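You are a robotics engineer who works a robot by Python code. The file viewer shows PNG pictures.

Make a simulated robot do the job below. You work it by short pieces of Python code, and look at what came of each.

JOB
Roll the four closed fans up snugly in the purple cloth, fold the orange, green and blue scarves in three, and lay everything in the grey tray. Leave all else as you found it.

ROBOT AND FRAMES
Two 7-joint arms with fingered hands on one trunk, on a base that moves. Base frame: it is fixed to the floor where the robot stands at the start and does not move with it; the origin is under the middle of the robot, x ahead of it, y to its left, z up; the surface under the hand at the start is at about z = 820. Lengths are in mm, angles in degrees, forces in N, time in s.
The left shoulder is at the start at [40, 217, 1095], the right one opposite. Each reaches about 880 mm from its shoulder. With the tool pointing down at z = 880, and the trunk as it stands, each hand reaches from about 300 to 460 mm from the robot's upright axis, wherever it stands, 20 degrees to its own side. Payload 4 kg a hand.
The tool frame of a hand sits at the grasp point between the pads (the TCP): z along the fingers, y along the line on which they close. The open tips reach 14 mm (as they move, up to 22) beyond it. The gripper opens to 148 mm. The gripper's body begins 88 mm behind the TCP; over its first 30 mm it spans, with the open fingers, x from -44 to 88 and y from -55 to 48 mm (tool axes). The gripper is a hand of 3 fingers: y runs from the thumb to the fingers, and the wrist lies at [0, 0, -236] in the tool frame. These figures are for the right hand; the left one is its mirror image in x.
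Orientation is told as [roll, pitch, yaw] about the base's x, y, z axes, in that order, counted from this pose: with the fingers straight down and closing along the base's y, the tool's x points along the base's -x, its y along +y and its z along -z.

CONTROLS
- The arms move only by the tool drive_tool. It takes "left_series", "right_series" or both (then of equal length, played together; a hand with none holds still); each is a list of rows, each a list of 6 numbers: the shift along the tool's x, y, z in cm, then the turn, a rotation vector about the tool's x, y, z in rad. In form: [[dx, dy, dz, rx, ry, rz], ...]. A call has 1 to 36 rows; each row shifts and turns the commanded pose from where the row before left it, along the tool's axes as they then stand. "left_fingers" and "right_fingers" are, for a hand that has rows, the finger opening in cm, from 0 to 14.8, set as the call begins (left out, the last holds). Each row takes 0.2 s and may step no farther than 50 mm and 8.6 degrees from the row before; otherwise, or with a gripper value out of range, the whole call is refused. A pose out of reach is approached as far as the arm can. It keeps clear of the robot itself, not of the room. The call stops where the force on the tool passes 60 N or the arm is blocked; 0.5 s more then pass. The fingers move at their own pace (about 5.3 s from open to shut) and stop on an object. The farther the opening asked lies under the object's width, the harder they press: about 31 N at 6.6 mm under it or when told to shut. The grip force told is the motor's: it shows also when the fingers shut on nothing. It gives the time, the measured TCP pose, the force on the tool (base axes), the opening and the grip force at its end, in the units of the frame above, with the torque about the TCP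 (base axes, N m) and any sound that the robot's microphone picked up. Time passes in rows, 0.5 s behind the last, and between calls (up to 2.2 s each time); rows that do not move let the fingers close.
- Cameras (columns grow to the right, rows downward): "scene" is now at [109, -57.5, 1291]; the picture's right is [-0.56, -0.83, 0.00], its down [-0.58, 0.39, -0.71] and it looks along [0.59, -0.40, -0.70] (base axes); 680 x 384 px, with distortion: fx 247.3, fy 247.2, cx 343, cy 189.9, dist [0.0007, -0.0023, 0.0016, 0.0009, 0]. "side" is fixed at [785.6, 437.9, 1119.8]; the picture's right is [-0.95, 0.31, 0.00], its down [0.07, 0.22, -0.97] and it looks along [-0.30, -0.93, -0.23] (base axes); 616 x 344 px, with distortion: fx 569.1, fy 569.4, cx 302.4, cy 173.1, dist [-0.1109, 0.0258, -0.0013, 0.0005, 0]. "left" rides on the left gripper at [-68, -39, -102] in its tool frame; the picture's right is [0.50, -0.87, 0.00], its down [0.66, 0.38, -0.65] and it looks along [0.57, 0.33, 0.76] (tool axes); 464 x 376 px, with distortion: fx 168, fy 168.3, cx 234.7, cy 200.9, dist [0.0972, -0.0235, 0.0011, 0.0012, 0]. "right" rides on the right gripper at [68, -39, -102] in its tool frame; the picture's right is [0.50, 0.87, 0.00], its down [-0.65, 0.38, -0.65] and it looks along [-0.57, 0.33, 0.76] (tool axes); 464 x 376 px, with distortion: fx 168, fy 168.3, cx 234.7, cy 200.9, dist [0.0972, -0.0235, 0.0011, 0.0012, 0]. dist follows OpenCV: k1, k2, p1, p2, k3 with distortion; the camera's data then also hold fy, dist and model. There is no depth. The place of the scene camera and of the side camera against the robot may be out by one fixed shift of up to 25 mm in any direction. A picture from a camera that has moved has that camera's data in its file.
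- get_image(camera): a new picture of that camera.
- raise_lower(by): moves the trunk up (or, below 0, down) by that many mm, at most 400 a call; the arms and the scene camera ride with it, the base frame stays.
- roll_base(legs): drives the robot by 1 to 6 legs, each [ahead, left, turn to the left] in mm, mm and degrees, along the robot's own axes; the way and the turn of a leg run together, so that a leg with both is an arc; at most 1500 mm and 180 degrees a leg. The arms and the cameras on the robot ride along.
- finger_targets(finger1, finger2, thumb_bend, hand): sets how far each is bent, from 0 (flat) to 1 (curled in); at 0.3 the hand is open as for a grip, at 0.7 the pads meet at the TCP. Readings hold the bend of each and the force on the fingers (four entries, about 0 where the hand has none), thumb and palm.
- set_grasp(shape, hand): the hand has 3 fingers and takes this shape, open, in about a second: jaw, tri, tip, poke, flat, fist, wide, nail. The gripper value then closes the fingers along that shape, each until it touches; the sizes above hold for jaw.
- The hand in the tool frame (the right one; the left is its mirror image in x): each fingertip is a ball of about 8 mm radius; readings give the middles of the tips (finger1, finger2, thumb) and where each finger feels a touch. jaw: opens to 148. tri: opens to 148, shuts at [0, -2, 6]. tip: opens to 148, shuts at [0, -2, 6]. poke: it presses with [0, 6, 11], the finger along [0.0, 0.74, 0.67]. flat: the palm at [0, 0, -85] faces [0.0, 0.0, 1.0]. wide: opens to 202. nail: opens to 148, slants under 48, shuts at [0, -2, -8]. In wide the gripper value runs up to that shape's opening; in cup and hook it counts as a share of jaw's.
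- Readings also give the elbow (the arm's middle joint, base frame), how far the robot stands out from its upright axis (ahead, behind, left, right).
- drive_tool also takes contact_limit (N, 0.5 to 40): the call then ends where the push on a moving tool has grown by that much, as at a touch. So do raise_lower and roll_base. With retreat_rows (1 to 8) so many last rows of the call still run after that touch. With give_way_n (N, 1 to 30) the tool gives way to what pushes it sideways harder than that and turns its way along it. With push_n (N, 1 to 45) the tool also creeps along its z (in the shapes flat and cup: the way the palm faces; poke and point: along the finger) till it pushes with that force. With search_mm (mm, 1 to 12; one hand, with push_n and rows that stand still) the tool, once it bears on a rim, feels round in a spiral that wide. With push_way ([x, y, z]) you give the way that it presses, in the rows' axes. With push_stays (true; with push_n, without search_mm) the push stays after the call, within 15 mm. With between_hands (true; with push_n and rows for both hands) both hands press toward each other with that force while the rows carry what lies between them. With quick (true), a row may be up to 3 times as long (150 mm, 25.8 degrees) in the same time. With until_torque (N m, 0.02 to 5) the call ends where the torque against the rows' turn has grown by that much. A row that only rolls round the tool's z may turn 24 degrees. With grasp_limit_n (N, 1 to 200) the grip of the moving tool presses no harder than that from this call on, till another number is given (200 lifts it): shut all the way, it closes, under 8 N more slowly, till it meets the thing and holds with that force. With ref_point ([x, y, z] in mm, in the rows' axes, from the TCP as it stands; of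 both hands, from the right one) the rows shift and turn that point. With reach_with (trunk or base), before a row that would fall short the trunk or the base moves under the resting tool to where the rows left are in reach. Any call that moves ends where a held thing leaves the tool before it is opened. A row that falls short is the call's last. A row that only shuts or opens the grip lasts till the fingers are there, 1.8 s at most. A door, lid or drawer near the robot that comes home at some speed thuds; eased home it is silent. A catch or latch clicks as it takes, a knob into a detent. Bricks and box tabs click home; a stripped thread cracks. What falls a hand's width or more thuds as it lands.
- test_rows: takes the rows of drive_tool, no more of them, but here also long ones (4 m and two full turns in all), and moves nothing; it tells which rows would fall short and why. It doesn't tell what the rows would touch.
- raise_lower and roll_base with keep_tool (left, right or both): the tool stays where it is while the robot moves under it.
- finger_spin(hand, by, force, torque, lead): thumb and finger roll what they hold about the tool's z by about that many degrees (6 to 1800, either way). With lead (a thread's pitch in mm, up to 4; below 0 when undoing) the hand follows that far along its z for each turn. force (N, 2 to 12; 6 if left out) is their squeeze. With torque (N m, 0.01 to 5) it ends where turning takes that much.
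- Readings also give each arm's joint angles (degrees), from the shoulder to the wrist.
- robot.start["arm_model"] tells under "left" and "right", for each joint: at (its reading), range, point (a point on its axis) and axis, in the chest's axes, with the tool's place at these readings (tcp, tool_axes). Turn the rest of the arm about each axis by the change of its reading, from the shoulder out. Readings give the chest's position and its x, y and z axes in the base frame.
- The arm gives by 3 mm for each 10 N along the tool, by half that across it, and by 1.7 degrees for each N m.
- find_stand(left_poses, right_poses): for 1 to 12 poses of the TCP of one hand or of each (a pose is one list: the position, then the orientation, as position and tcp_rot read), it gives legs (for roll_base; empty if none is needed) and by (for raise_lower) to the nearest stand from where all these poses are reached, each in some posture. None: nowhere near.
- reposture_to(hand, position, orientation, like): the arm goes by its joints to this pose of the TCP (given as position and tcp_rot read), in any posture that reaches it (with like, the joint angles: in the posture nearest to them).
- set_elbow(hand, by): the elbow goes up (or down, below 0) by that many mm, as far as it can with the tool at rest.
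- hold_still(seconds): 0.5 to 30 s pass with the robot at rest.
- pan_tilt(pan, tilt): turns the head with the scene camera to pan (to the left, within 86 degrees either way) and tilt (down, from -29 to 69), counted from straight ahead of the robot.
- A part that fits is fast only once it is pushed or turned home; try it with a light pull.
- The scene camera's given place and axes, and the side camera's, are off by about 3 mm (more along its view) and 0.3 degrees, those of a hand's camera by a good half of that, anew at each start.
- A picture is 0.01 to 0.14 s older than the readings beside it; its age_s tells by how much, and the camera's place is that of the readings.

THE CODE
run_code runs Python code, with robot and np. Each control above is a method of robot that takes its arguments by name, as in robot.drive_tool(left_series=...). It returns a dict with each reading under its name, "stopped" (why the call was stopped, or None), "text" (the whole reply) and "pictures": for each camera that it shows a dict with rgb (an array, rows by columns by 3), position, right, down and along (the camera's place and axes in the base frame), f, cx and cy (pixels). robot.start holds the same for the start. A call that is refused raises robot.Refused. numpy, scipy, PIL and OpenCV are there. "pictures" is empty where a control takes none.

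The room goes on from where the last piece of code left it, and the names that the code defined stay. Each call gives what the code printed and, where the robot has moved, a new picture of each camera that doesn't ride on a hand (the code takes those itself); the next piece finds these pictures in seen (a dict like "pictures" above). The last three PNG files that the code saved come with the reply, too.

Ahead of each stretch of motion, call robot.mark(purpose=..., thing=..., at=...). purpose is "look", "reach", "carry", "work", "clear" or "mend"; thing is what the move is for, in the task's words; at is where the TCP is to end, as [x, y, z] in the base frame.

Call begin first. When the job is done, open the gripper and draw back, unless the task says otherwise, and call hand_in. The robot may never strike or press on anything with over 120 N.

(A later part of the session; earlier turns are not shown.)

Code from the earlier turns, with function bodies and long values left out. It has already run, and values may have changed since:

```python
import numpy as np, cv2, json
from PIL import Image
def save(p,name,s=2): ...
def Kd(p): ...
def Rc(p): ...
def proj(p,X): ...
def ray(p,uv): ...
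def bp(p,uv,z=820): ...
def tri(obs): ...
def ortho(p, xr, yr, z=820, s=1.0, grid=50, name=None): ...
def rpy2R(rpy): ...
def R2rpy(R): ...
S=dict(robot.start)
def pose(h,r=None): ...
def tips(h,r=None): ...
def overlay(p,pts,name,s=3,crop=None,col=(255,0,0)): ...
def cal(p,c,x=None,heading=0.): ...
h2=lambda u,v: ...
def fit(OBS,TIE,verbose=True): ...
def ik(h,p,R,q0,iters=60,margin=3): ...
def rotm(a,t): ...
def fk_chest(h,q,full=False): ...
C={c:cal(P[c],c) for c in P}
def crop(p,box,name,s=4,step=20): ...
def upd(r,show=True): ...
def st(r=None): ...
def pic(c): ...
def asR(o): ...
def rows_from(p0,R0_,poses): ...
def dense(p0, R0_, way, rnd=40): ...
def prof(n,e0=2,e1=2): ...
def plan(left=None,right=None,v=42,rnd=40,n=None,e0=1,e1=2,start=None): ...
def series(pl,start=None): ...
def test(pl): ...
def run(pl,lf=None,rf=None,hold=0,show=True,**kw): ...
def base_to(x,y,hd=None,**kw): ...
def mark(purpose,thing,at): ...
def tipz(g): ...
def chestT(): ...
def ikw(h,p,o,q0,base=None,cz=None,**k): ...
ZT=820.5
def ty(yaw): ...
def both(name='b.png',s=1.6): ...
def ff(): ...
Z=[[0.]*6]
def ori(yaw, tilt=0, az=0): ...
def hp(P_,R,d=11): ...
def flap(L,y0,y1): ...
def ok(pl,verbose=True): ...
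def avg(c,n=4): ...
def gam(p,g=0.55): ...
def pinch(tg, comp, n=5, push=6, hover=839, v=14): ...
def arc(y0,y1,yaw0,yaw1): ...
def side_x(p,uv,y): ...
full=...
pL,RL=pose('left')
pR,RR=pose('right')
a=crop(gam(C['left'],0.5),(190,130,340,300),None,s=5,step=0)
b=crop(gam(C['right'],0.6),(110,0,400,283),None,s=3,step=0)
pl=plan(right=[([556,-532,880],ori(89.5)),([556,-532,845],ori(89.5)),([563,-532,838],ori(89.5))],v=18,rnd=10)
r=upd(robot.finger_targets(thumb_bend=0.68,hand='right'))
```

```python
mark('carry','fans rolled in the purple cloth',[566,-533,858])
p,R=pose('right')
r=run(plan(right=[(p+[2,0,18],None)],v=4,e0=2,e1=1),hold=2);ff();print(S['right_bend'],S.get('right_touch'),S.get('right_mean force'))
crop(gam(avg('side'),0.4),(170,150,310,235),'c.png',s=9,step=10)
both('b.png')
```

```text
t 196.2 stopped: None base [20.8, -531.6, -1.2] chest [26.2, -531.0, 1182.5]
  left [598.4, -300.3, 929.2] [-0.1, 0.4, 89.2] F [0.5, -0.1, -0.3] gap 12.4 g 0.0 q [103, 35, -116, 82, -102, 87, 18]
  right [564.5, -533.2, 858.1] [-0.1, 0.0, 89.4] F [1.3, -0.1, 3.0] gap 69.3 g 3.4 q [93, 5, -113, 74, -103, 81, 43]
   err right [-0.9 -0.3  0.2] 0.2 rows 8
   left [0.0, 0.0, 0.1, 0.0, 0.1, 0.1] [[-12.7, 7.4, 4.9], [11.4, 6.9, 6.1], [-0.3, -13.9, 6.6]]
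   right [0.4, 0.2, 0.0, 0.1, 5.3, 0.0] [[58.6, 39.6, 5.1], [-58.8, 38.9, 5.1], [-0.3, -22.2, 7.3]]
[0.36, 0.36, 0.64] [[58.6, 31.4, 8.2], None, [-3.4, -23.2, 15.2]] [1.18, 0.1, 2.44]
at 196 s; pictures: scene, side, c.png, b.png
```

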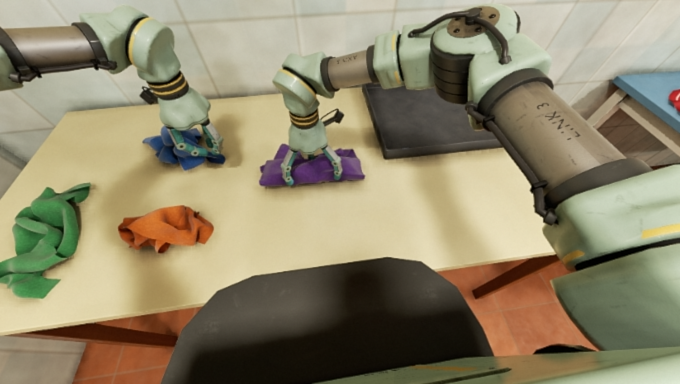

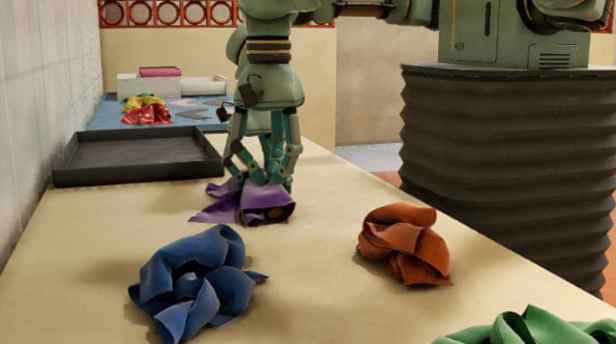

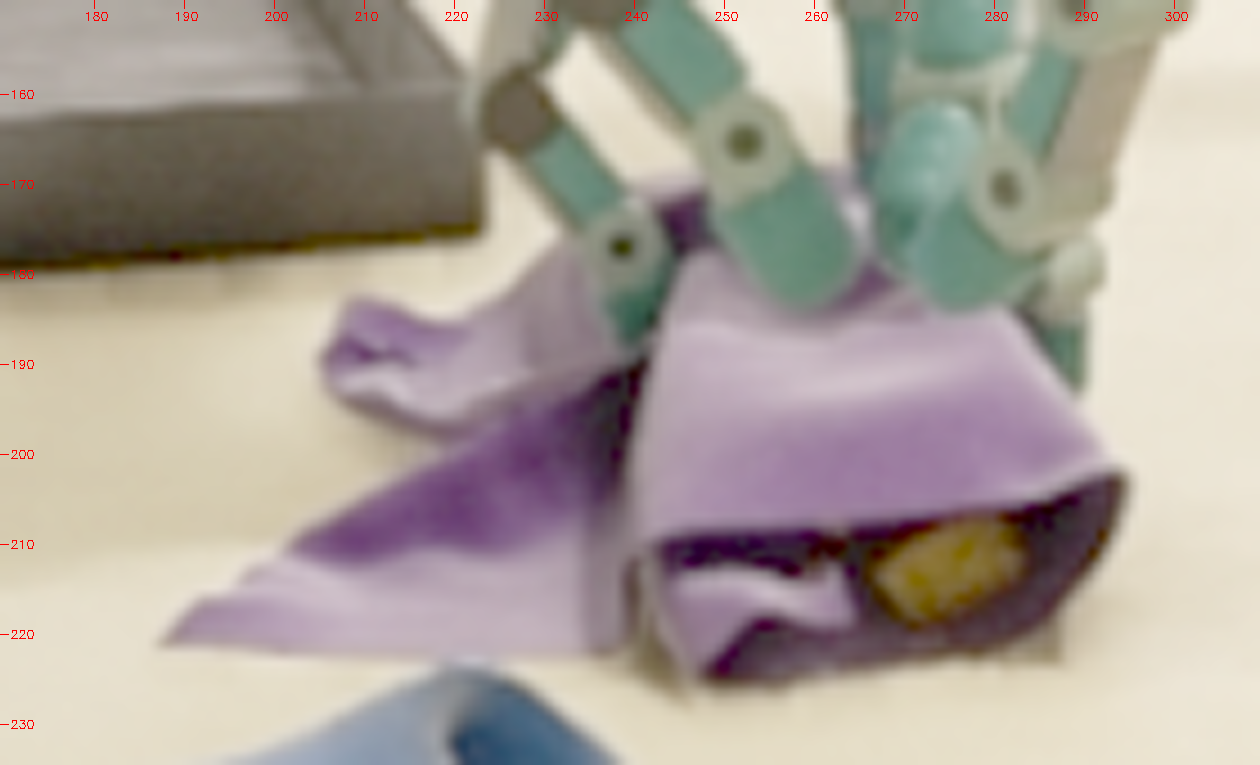

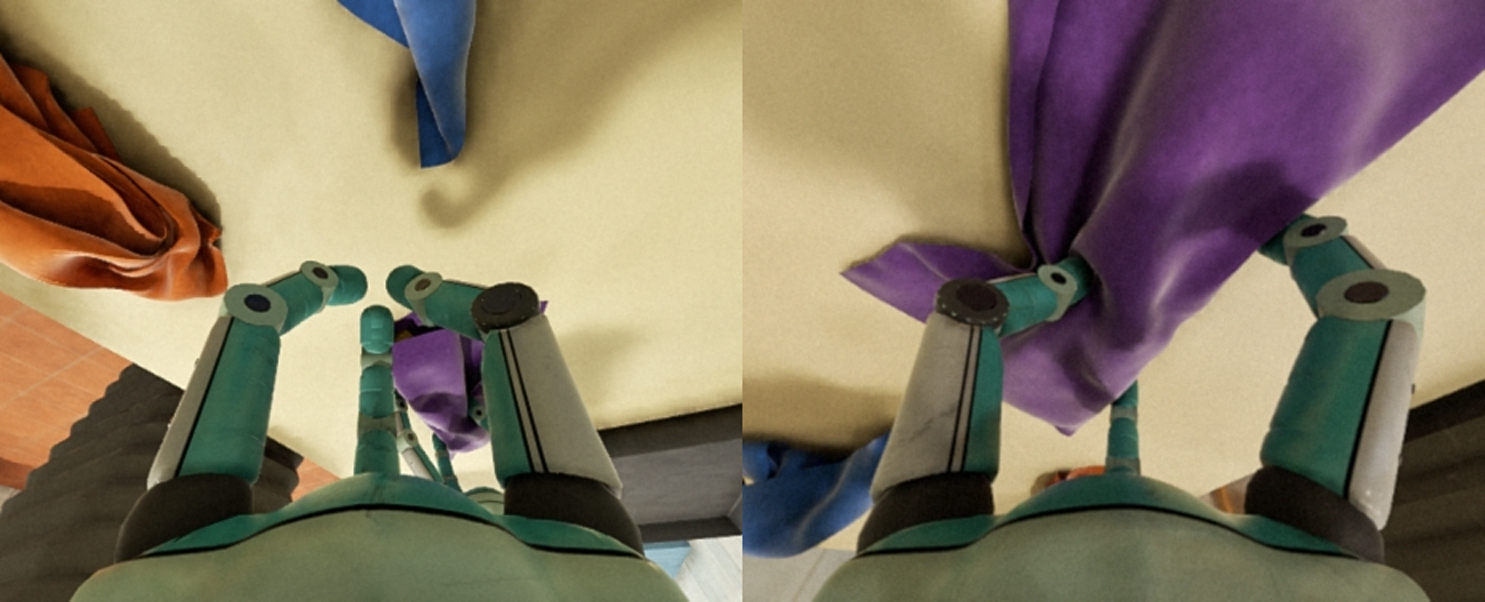

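```python
r=upd(robot.finger_targets(thumb_bend=0.8,hand='right'),show=False);ff();print(S['right_bend'],S.get('right_touch'),S['right_ft_force'],S['right_gripper_force'])
crop(gam(avg('side',2),0.4),(170,140,310,235),'a.png',s=8,step=10)
mark('carry','fans rolled in the purple cloth',[566,-533,874])
p,R=pose('right')
r=run(plan(right=[(p+[0,0,16],None)],v=4,e0=2,e1=1),hold=2);ff();print(S['right_bend'],S.get('right_touch'),S.get('right_mean force'))
crop(gam(avg('side'),0.4),(170,140,310,235),'c.png',s=8,step=10)
both('b.png')
```

```text
left [0.1, 0.0, 0.0, 0.0, 0.1, 0.0] [[-12.7, 7.4, 4.9], [11.4, 6.9, 6.1], [-0.3, -13.9, 6.6]]
   right [0.5, 0.2, 0.0, 0.0, 6.5, 0.1] [[58.6, 39.6, 5.1], [-59.0, 37.9, 5.2], [-0.1, -20.3, 8.0]]
[0.36, 0.36, 0.65] [[59.1, 31.4, 9.4], None, [-3.3, -21.7, 15.7]] [2.4, -0.6, 5.8] 3.5
t 199.1 stopped: stopped in row 8 (right hand): the held thing left the tool; the commanded pose is now the measured one base [20.8, -531.6, -1.2] chest [26.7, -531.0, 1182.5]
  left [598.6, -300.3, 929.0] [-0.1, 0.4, 89.2] F [0.7, 0.0, -0.1] gap 12.4 g 0.0 q [103, 35, -116, 82, -102, 87, 18]
  right [564.7, -532.8, 872.4] [0.1, 0.0, 89.4] F [0.7, 0.3, -0.3] gap 57.2 g 0.1 q [95, 5, -113, 74, -103, 83, 42]
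   err right [-0.7  0.4 -3.2] 0.3 rows 8
   left [0.1, 0.0, 0.1, 0.0, 0.0, 0.0] [[-12.7, 7.4, 4.9], [11.4, 6.9, 6.1], [-0.3, -13.9, 6.6]]
   right [0.1, 0.0, 0.0, 0.0, 0.0, 0.0] [[58.1, 34.5, 6.0], [-58.2, 32.7, 5.5], [0.8, -9.7, 3.6]]
[0.38, 0.38, 0.68] [[59.1, 31.4, 9.4], None, [-3.3, -21.7, 15.7]] [0.59, 0.04, -0.41]
at 199 s; pictures: scene, side, a.png, c.png, b.png
```

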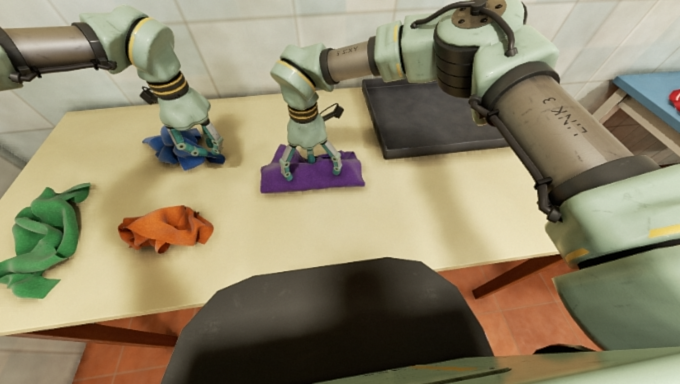

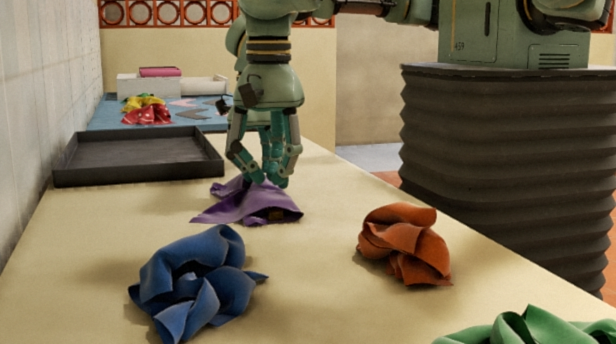

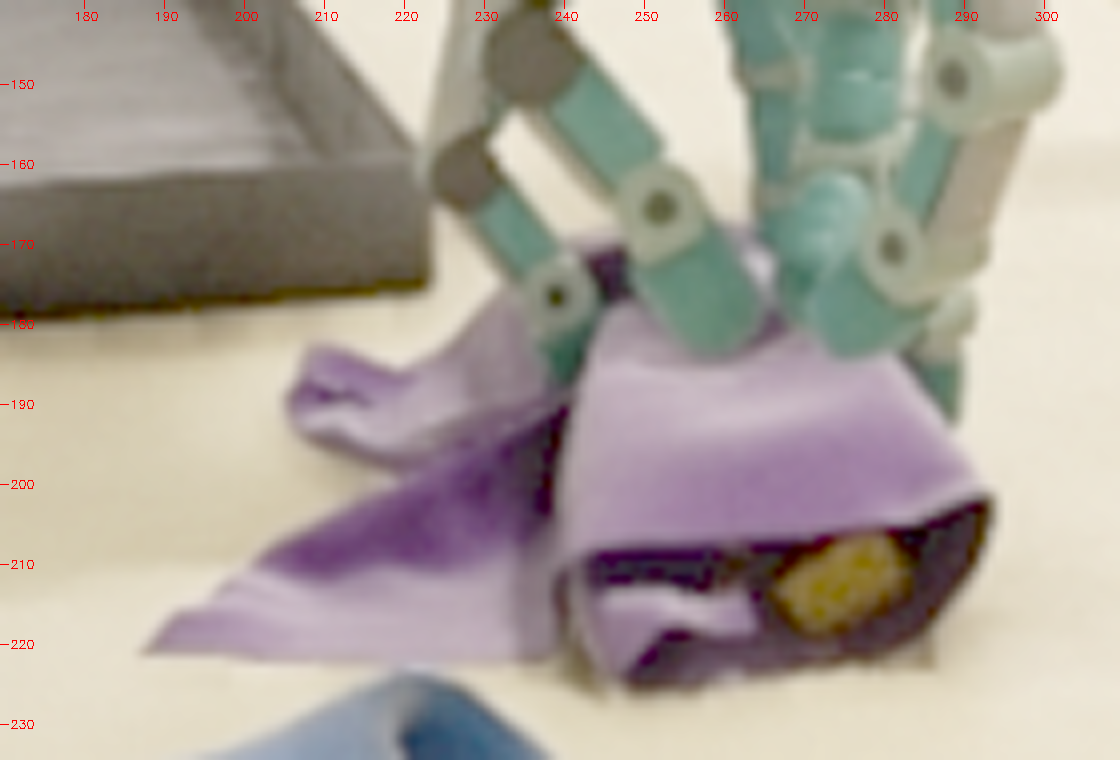

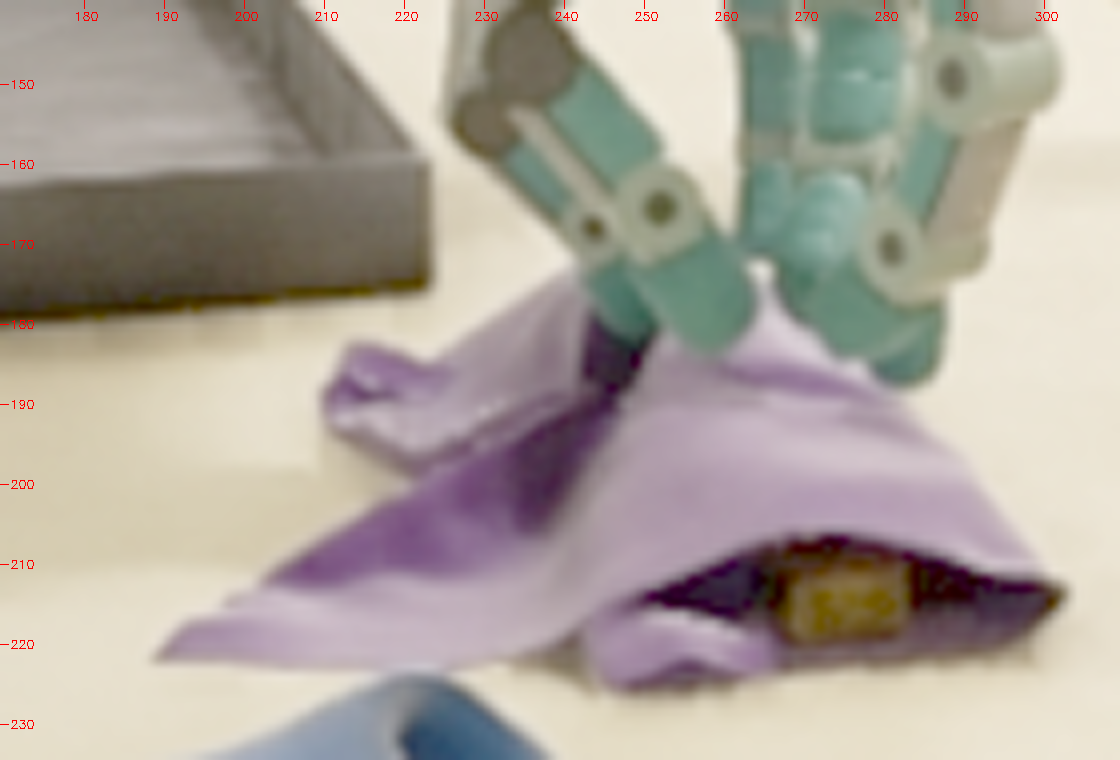

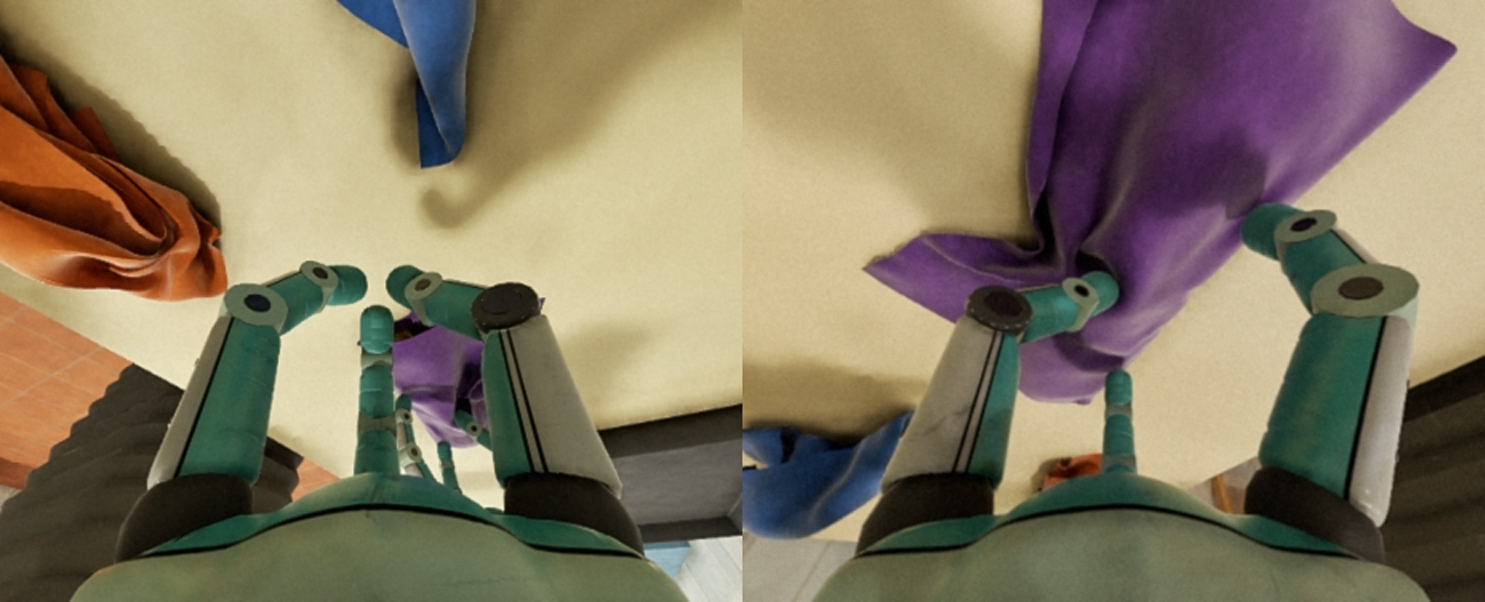

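```python
mark('mend','purple cloth',[650,-540,915])
p,R=pose('right')
run(plan(right=[(p+[0,0,25],None),([660,-560,925],ori(89,5))],n=8,rnd=20),rf=14,hold=3)
avg('side');avg('scene',3);avg('left',2);avg('right',3)
ortho(gam(C['scene'],0.6),(480,740),(-700,-360),z=ZT+8,s=3,grid=20,name='a.png')
ortho(gam(C['right'],0.6),(480,740),(-700,-360),z=ZT+8,s=3,grid=20,name='b.png')
crop(gam(C['side'],0.4),(170,150,310,235),'c.png',s=9,step=10)
```

```text
t 201.8 stopped: None base [20.8, -531.6, -1.2] chest [26.9, -531.0, 1182.5]
  left [598.7, -300.2, 928.9] [-0.1, 0.4, 89.2] F [0.6, -0.1, -0.2] gap 12.4 g 0.0 q [103, 35, -116, 82, -102, 87, 18]
  right [660.7, -559.8, 925.7] [-5.1, 0.2, 89.1] F [0.1, 0.2, -0.2] gap 14.9 g 0.1 q [97, 1, -113, 51, -99, 87, 22]
   err right [0.7 0.2 0.7] 0.3 rows 11
at 202 s; pictures: scene, side, a.png, b.png, c.png
```

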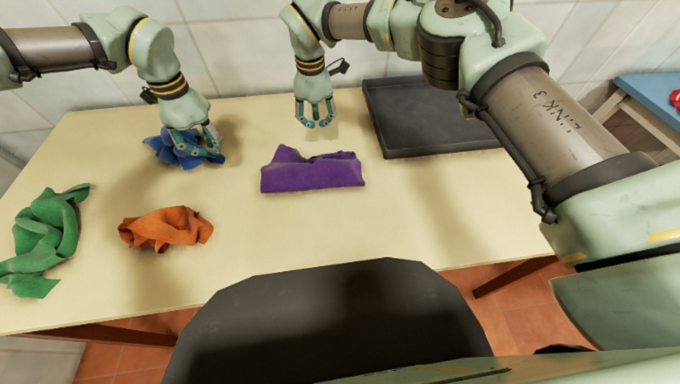

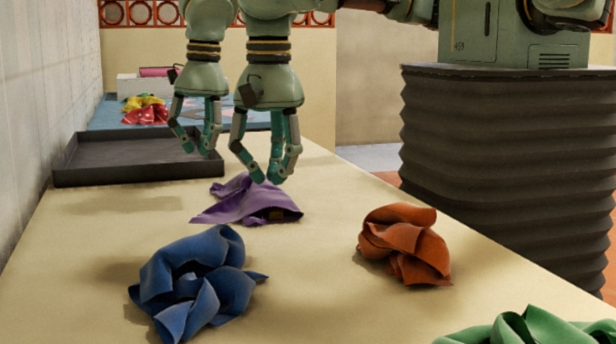

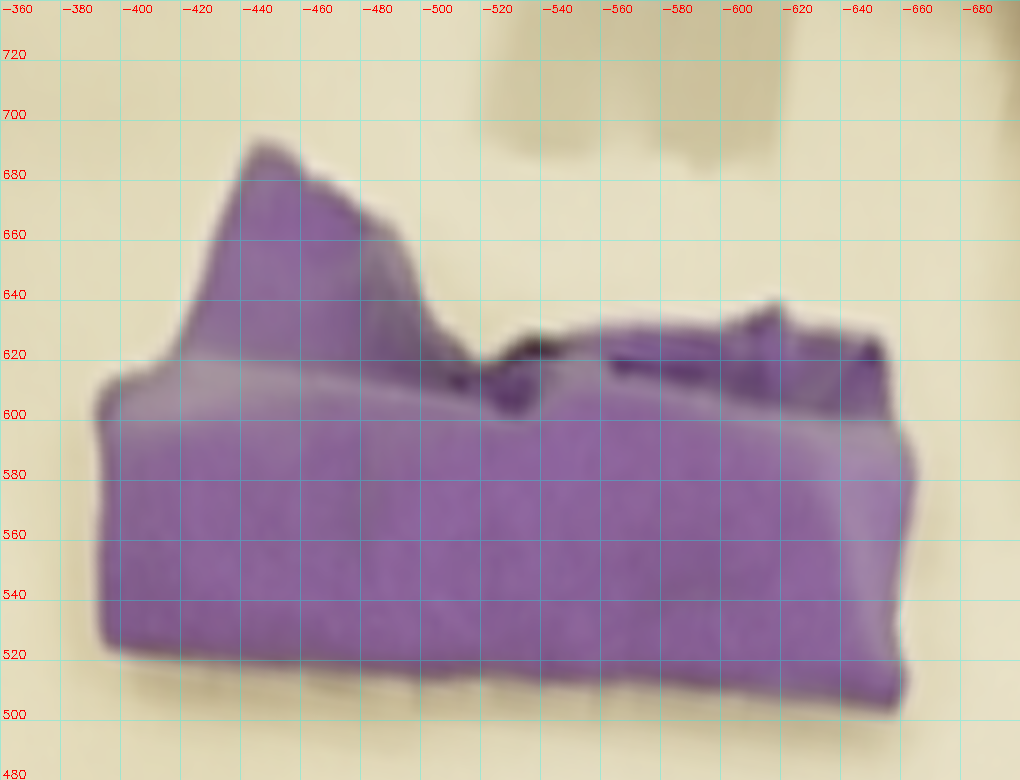

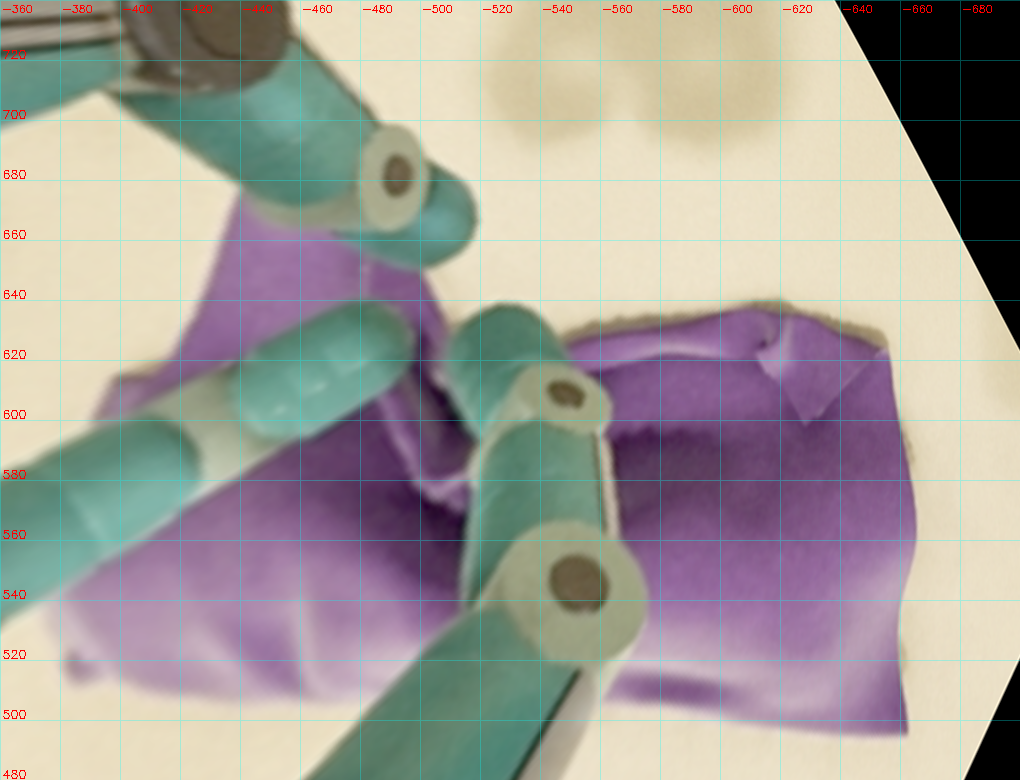

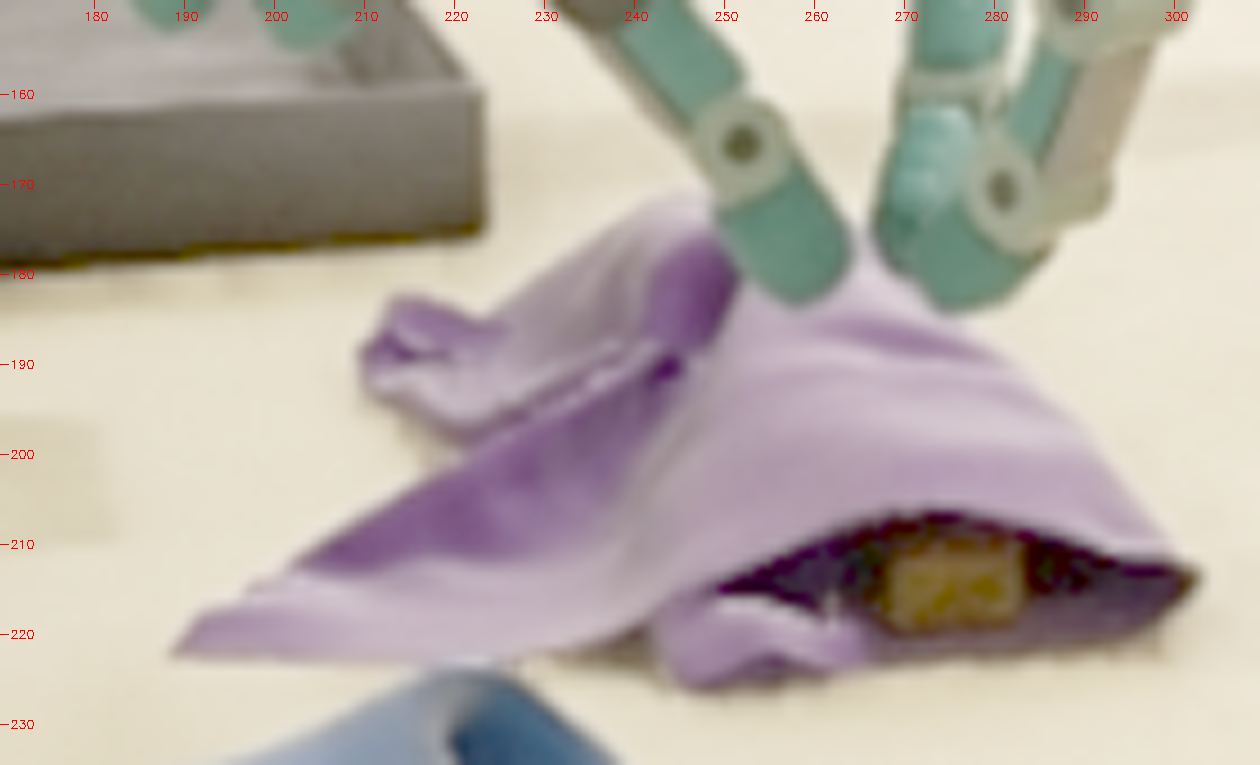

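```python
crop(gam(C['right'],0.6),(100,20,400,300),'a.png',s=4)
crop(gam(C['scene'],0.6),(250,130,380,205),'b.png',s=10,step=10)
print(side_x(C['side'],[(303,214),(242,219),(265,221)],-394),side_x(C['side'],[(283,215),(268,215)],-420))
```

```text
[[ 518.2 -394.   832.7]
 [ 617.8 -394.   833.9]
 [ 581.1 -394.   827.1]] [[ 544.1 -420.   825.7]
 [ 569.4 -420.   828.1]]
at 202 s; pictures: a.png, b.png
```

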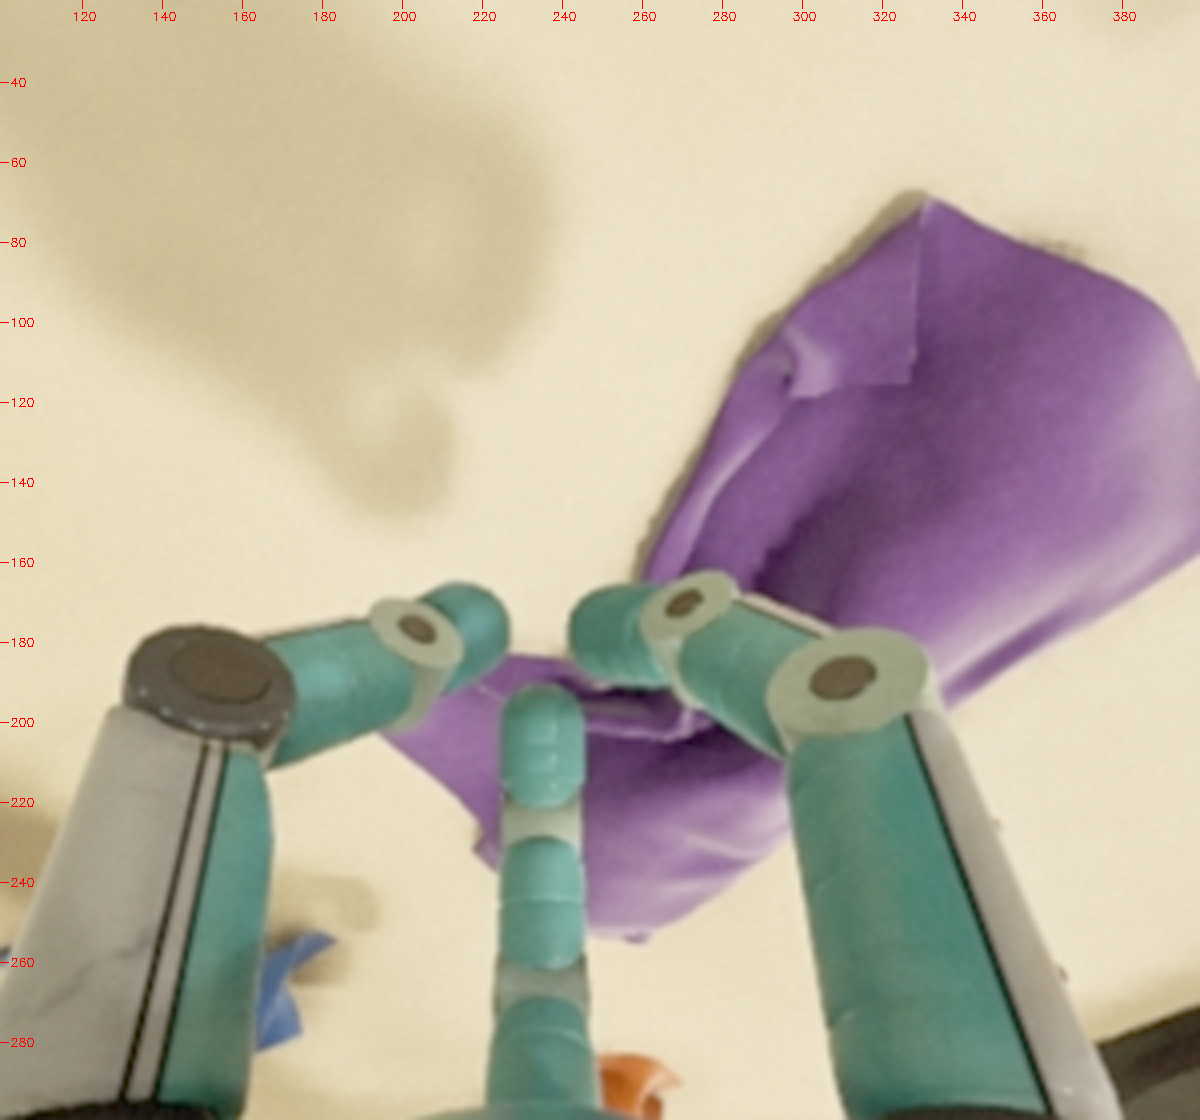

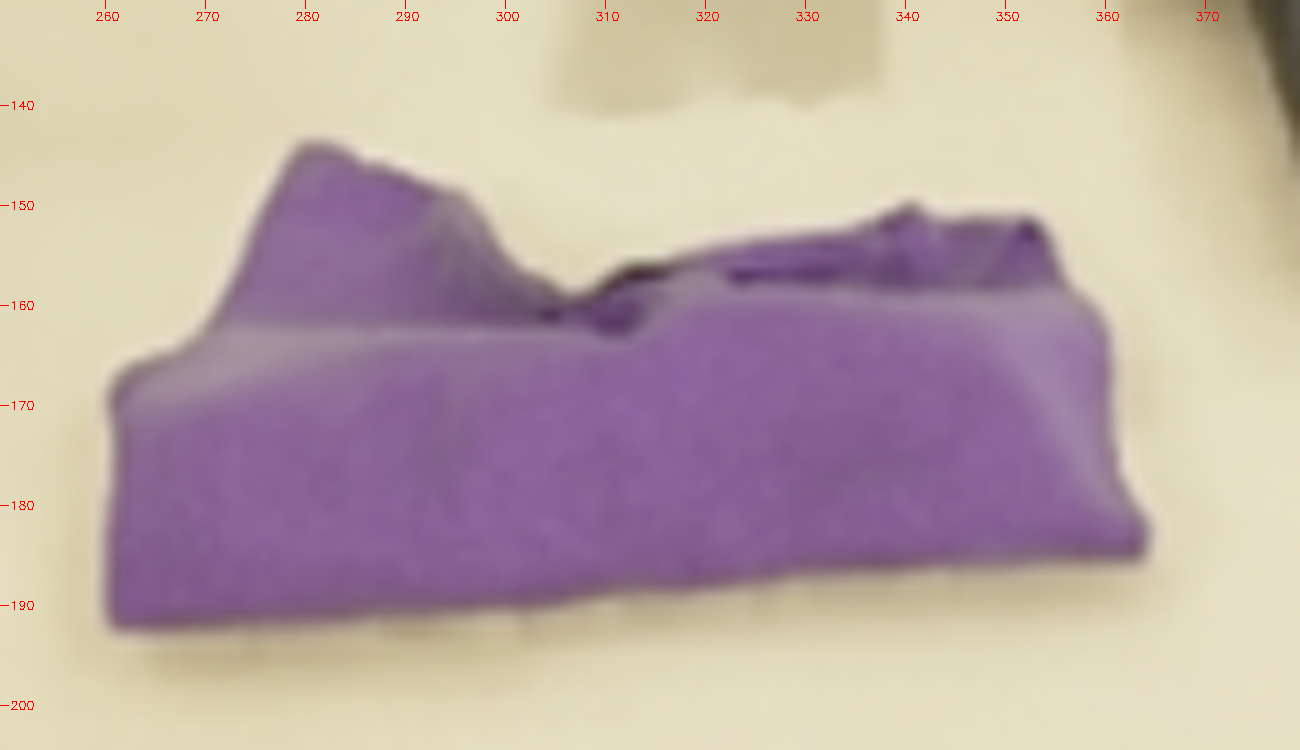

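```python
mark('mend','purple cloth',[652,-463,836])
pl=plan(left=[([635,-440,905],ori(110)),([652,-462,860],ori(119))],right=[([640,-610,900],ori(84)),([632,-620,860],ori(81))],v=36,rnd=25)
if ok(pl):
    run(pl,lf=36,rf=40,show=False)
    pinch({'left':((652,-462),ori(119)),'right':((632,-620),ori(81))},{'left':(0,0),'right':(-5,0)},n=7,hover=840)
    mark('mend','purple cloth',[540,-440,965])
    pl=plan(left=[([640,-455,885],ori(112)),([590,-445,950],ori(100)),([525,-442,968],ori(95))],right=[([617,-620,885],ori(83)),([575,-620,945],ori(86)),([518,-620,958],ori(88))],v=22,e0=3)
    if ok(pl): run(pl)
both('a.png')
crop(gam(avg('side'),0.5),(190,100,370,235),'b.png',s=7,step=10)
```

```text
press {'left': (835.2, [0.0, 0.9, 6.9]), 'right': (836.9, [1.5, -0.7, 7.1])}
t 211.7 stopped: None base [20.8, -531.6, -1.2] chest [26.0, -532.4, 1182.5]
  left [652.5, -462.2, 835.8] [-0.1, 0.2, 119.0] F [0.6, 0.4, 5.7] gap 0.0 g 29.7 q [88, 7, -112, 50, -102, 85, 47]
  right [627.3, -619.4, 837.3] [-0.4, 0.0, 81.1] F [2.3, -0.3, 5.3] gap 0.0 g 30.3 q [90, 10, -114, 60, -101, 81, 33]
t 214.7 stopped: None base [20.8, -531.6, -1.2] chest [26.3, -532.3, 1182.5]
  left [524.7, -441.7, 965.8] [0.3, -0.2, 95.2] F [0.5, -0.3, -0.2] gap 0.0 g 30.0 q [106, 24, -110, 98, -103, 90, 49]
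  right [518.1, -619.4, 956.0] [0.3, 0.0, 87.4] F [0.8, 0.5, 0.0] gap 0.0 g 29.7 q [106, 21, -111, 97, -102, 87, 47]
   err left [-0.3  0.3 -2.2] 0.4 rows 12
   err right [ 0.1  0.6 -2. ] 0.7 rows 12
at 215 s; pictures: scene, side, a.png, b.png
```

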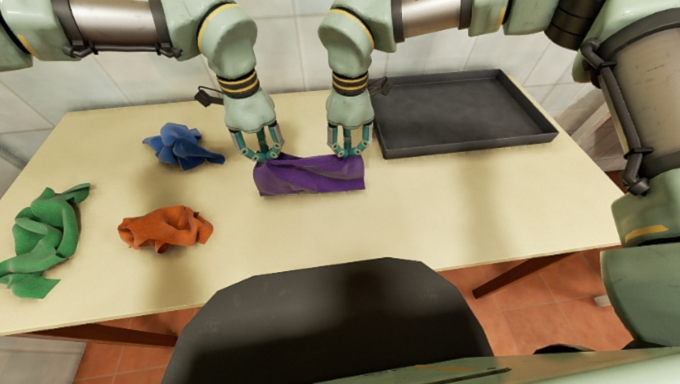

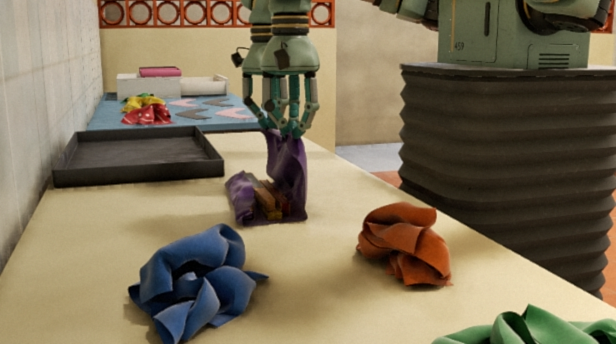

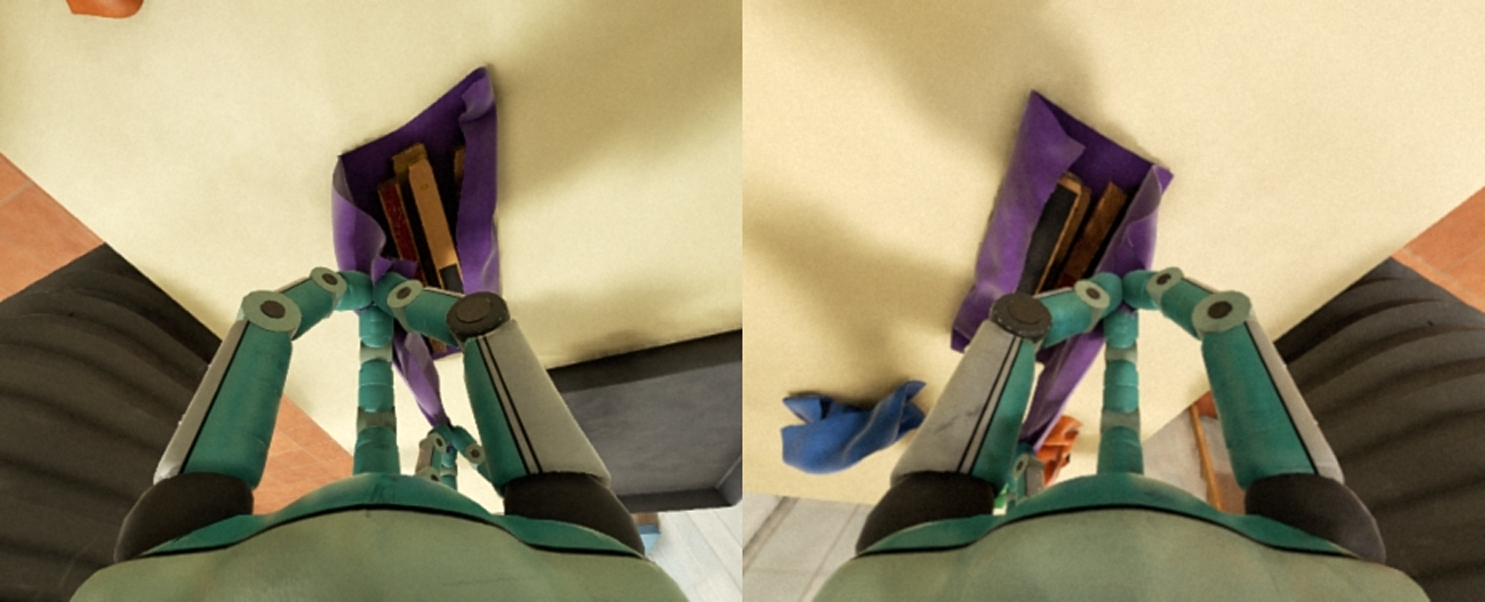

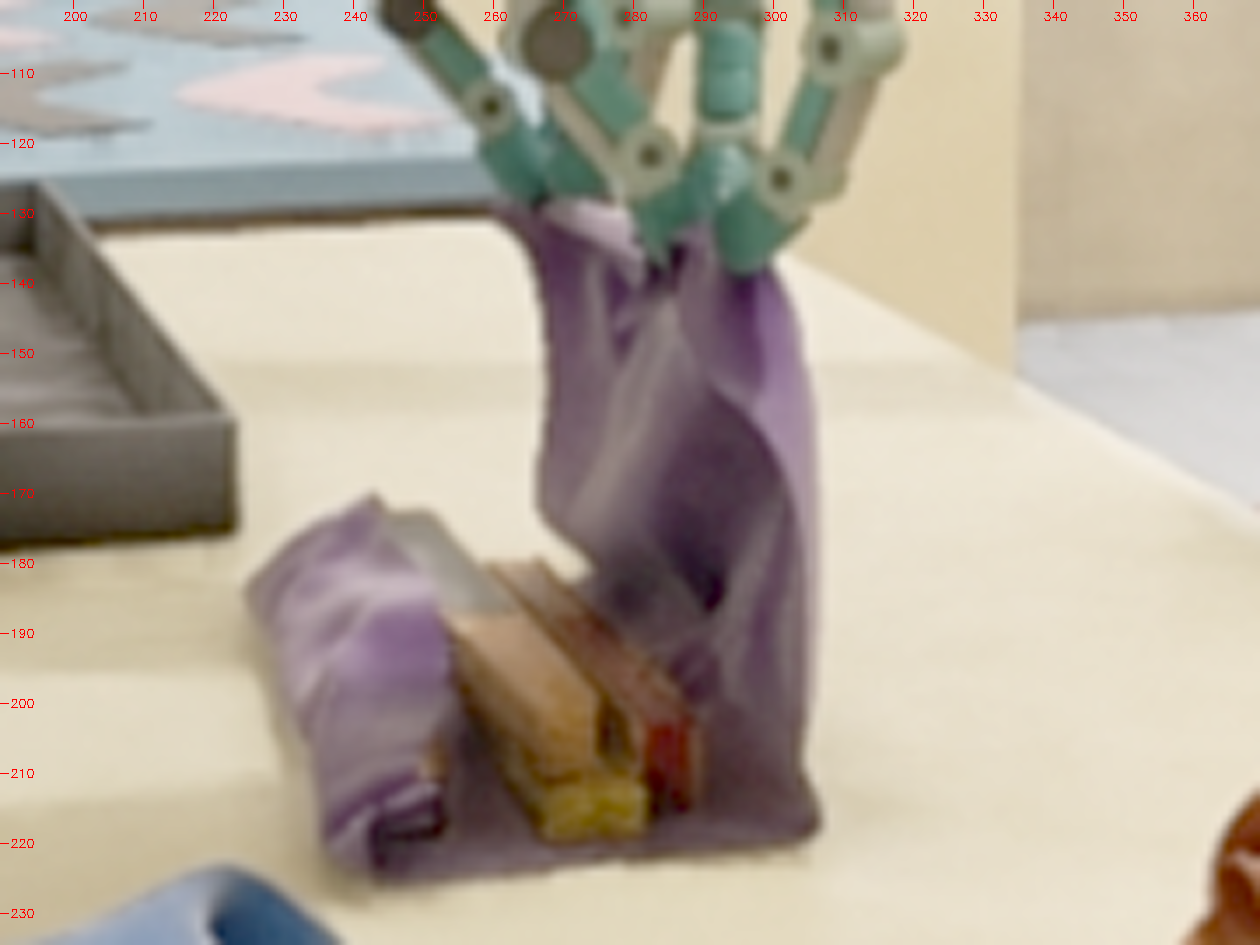

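```python
mark('mend','purple cloth',[335,-432,842])
pl=plan(left=[([430,-436,935],ori(100)),([370,-432,885],ori(103)),([338,-432,844],ori(105))],right=[([428,-620,925],ori(86)),([372,-620,880],ori(84)),([342,-620,844],ori(82))],v=26,e0=2)
if ok(pl): run(pl)
avg('scene',2);both('b.png')
ortho(gam(C['scene'],0.6),(270,680),(-720,-340),z=ZT+3,s=2.4,grid=20,name='a.png')
crop(gam(avg('side',2),0.5),(210,140,420,240),'c.png',s=6,step=10)
```

```text
t 217.7 stopped: None base [20.8, -531.6, -1.2] chest [25.4, -532.2, 1185.9]
  left [337.1, -431.8, 844.5] [-0.1, 0.3, 104.6] F [1.2, -2.5, 0.1] gap 0.0 g 30.3 q [91, 28, -116, 136, -134, 85, 102]
  right [340.3, -620.8, 844.0] [0.2, -0.2, 82.4] F [1.2, 2.9, 0.6] gap 0.0 g 30.3 q [92, 23, -117, 132, -130, 82, 95]
   err left [-0.9  0.2  0.5] 0.5 rows 11
   err right [-1.7 -0.8  0. ] 0.5 rows 11
at 218 s; pictures: scene, side, b.png, a.png, c.png
```

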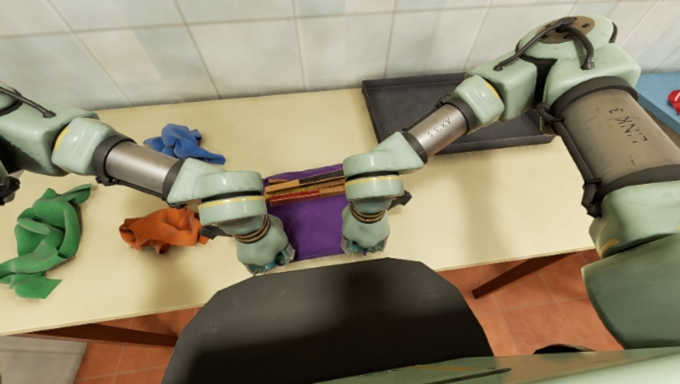

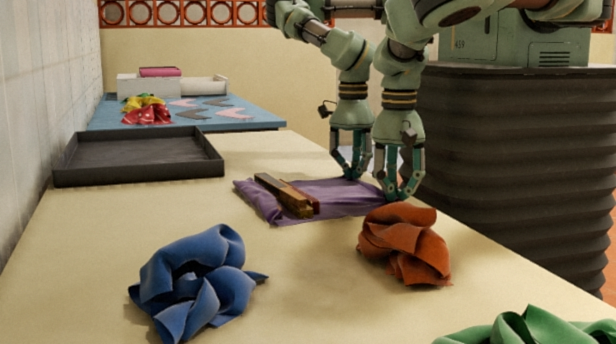

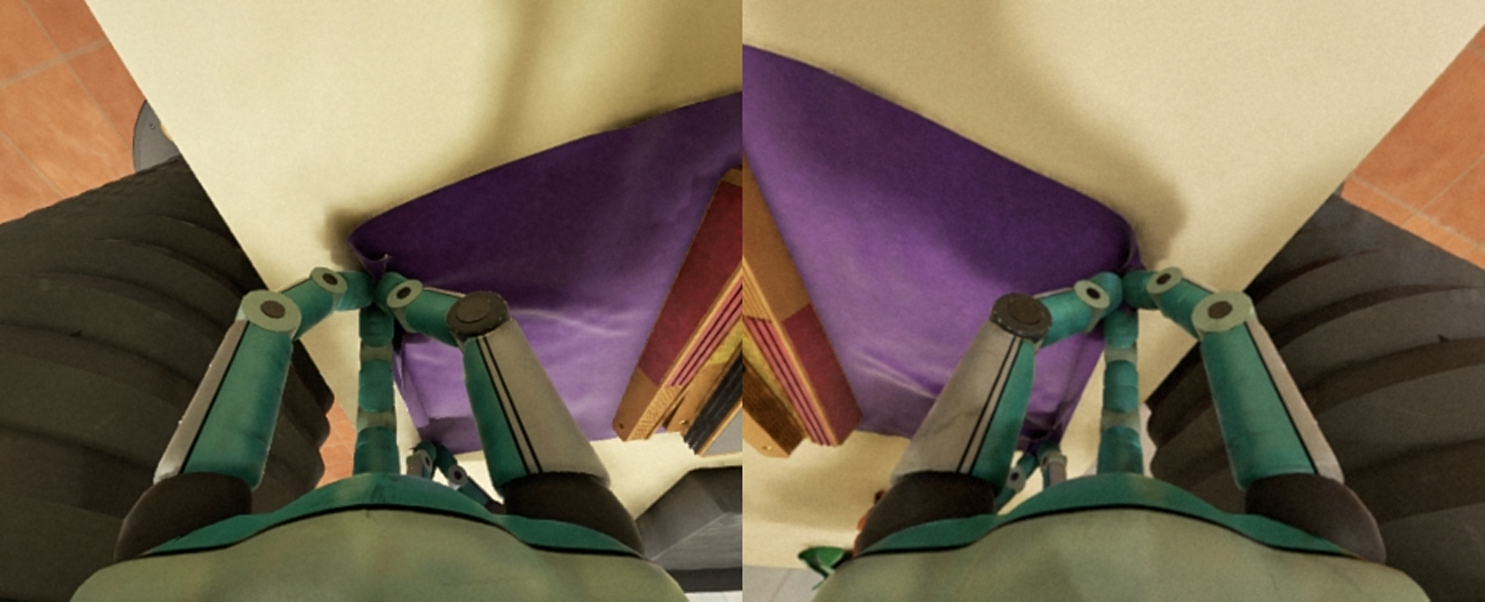

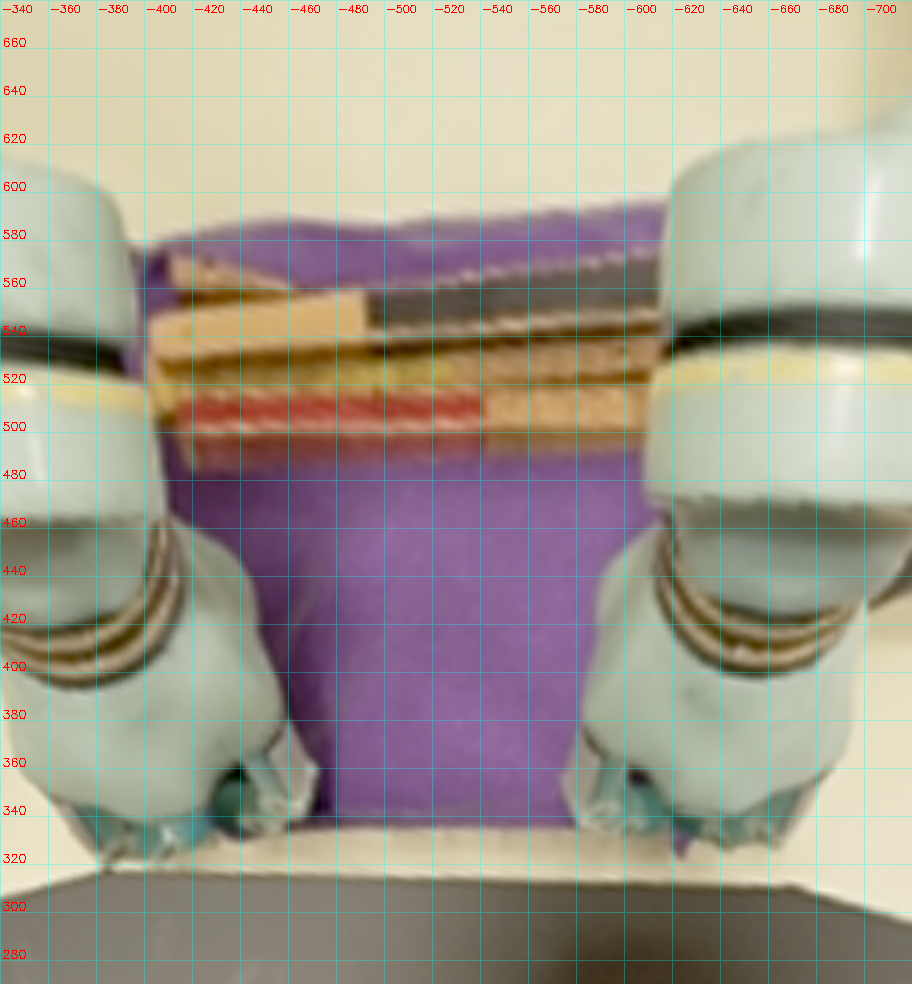

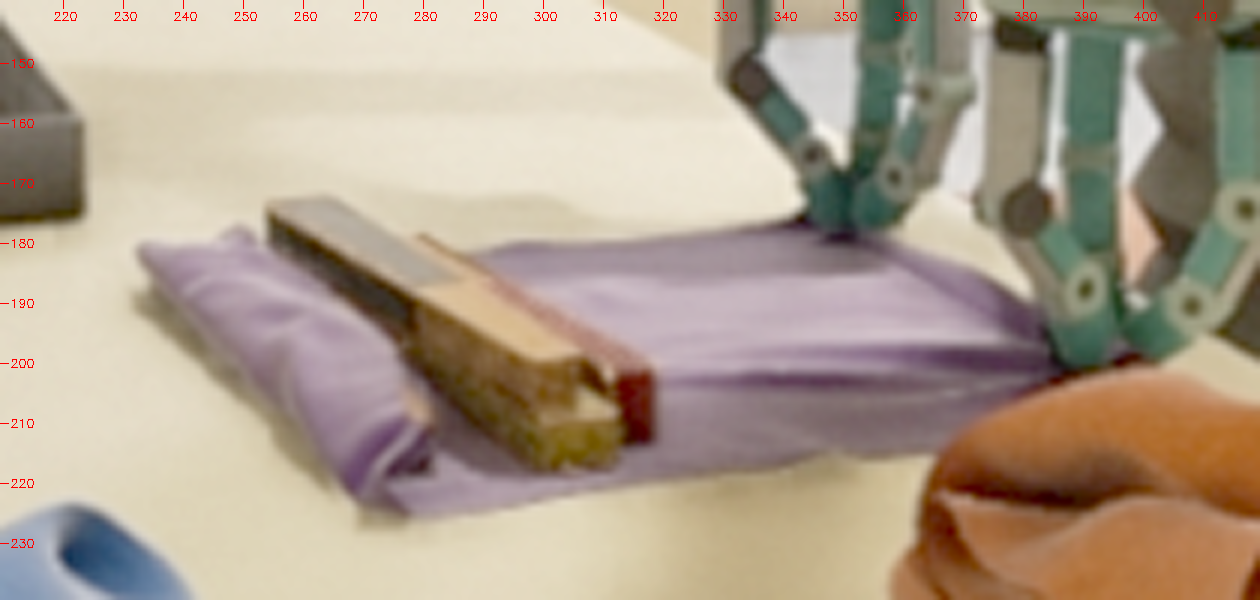

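```python
mark('mend','purple cloth',[560,-380,910])
pL,RL=pose('left');pR,RR=pose('right')
run(plan(left=[(pL+[0,0,1],None)],right=[(pR+[0,0,1],None)],n=2),lf=30,rf=30,hold=3,show=False)
pl=plan(left=[(pL+[0,6,50],None),([560,-375,925],ori(89))],right=[(pR+[0,-6,50],None),([565,-685,925],ori(89))],v=36,rnd=25,e0=2)
if ok(pl): run(pl,lf=40,rf=40)
avg('scene',3);avg('left',2);avg('right',2)
ortho(gam(C['scene'],0.6),(270,680),(-720,-340),z=ZT+10,s=2.6,grid=20,name='a.png')
a=crop(gam(C['left'],0.6),(120,60,400,340),None,s=3,step=0);b=crop(gam(C['right'],0.6),(70,60,350,340),None,s=3,step=0)
Image.fromarray(np.hstack([a,b])).save('b.png')
crop(gam(avg('side',2),0.5),(210,140,420,240),'c.png',s=6,step=10)
```

```text
t 223.1 stopped: None base [20.8, -531.6, -1.2] chest [26.4, -532.2, 1183.2]
  left [560.2, -375.9, 924.9] [0.0, 0.0, 88.7] F [0.1, 0.9, 0.0] gap 40.9 g 0.0 q [103, 30, -115, 92, -103, 84, 33]
  right [564.6, -685.1, 926.2] [-0.2, 0.2, 89.0] F [0.2, 0.2, 0.2] gap 38.9 g 0.1 q [103, 26, -115, 88, -102, 84, 34]
   err left [ 0.2 -0.9 -0.1] 0.3 rows 10
   err right [-0.4 -0.1  1.2] 0.3 rows 10
at 223 s; pictures: scene, side, a.png, b.png, c.png
```

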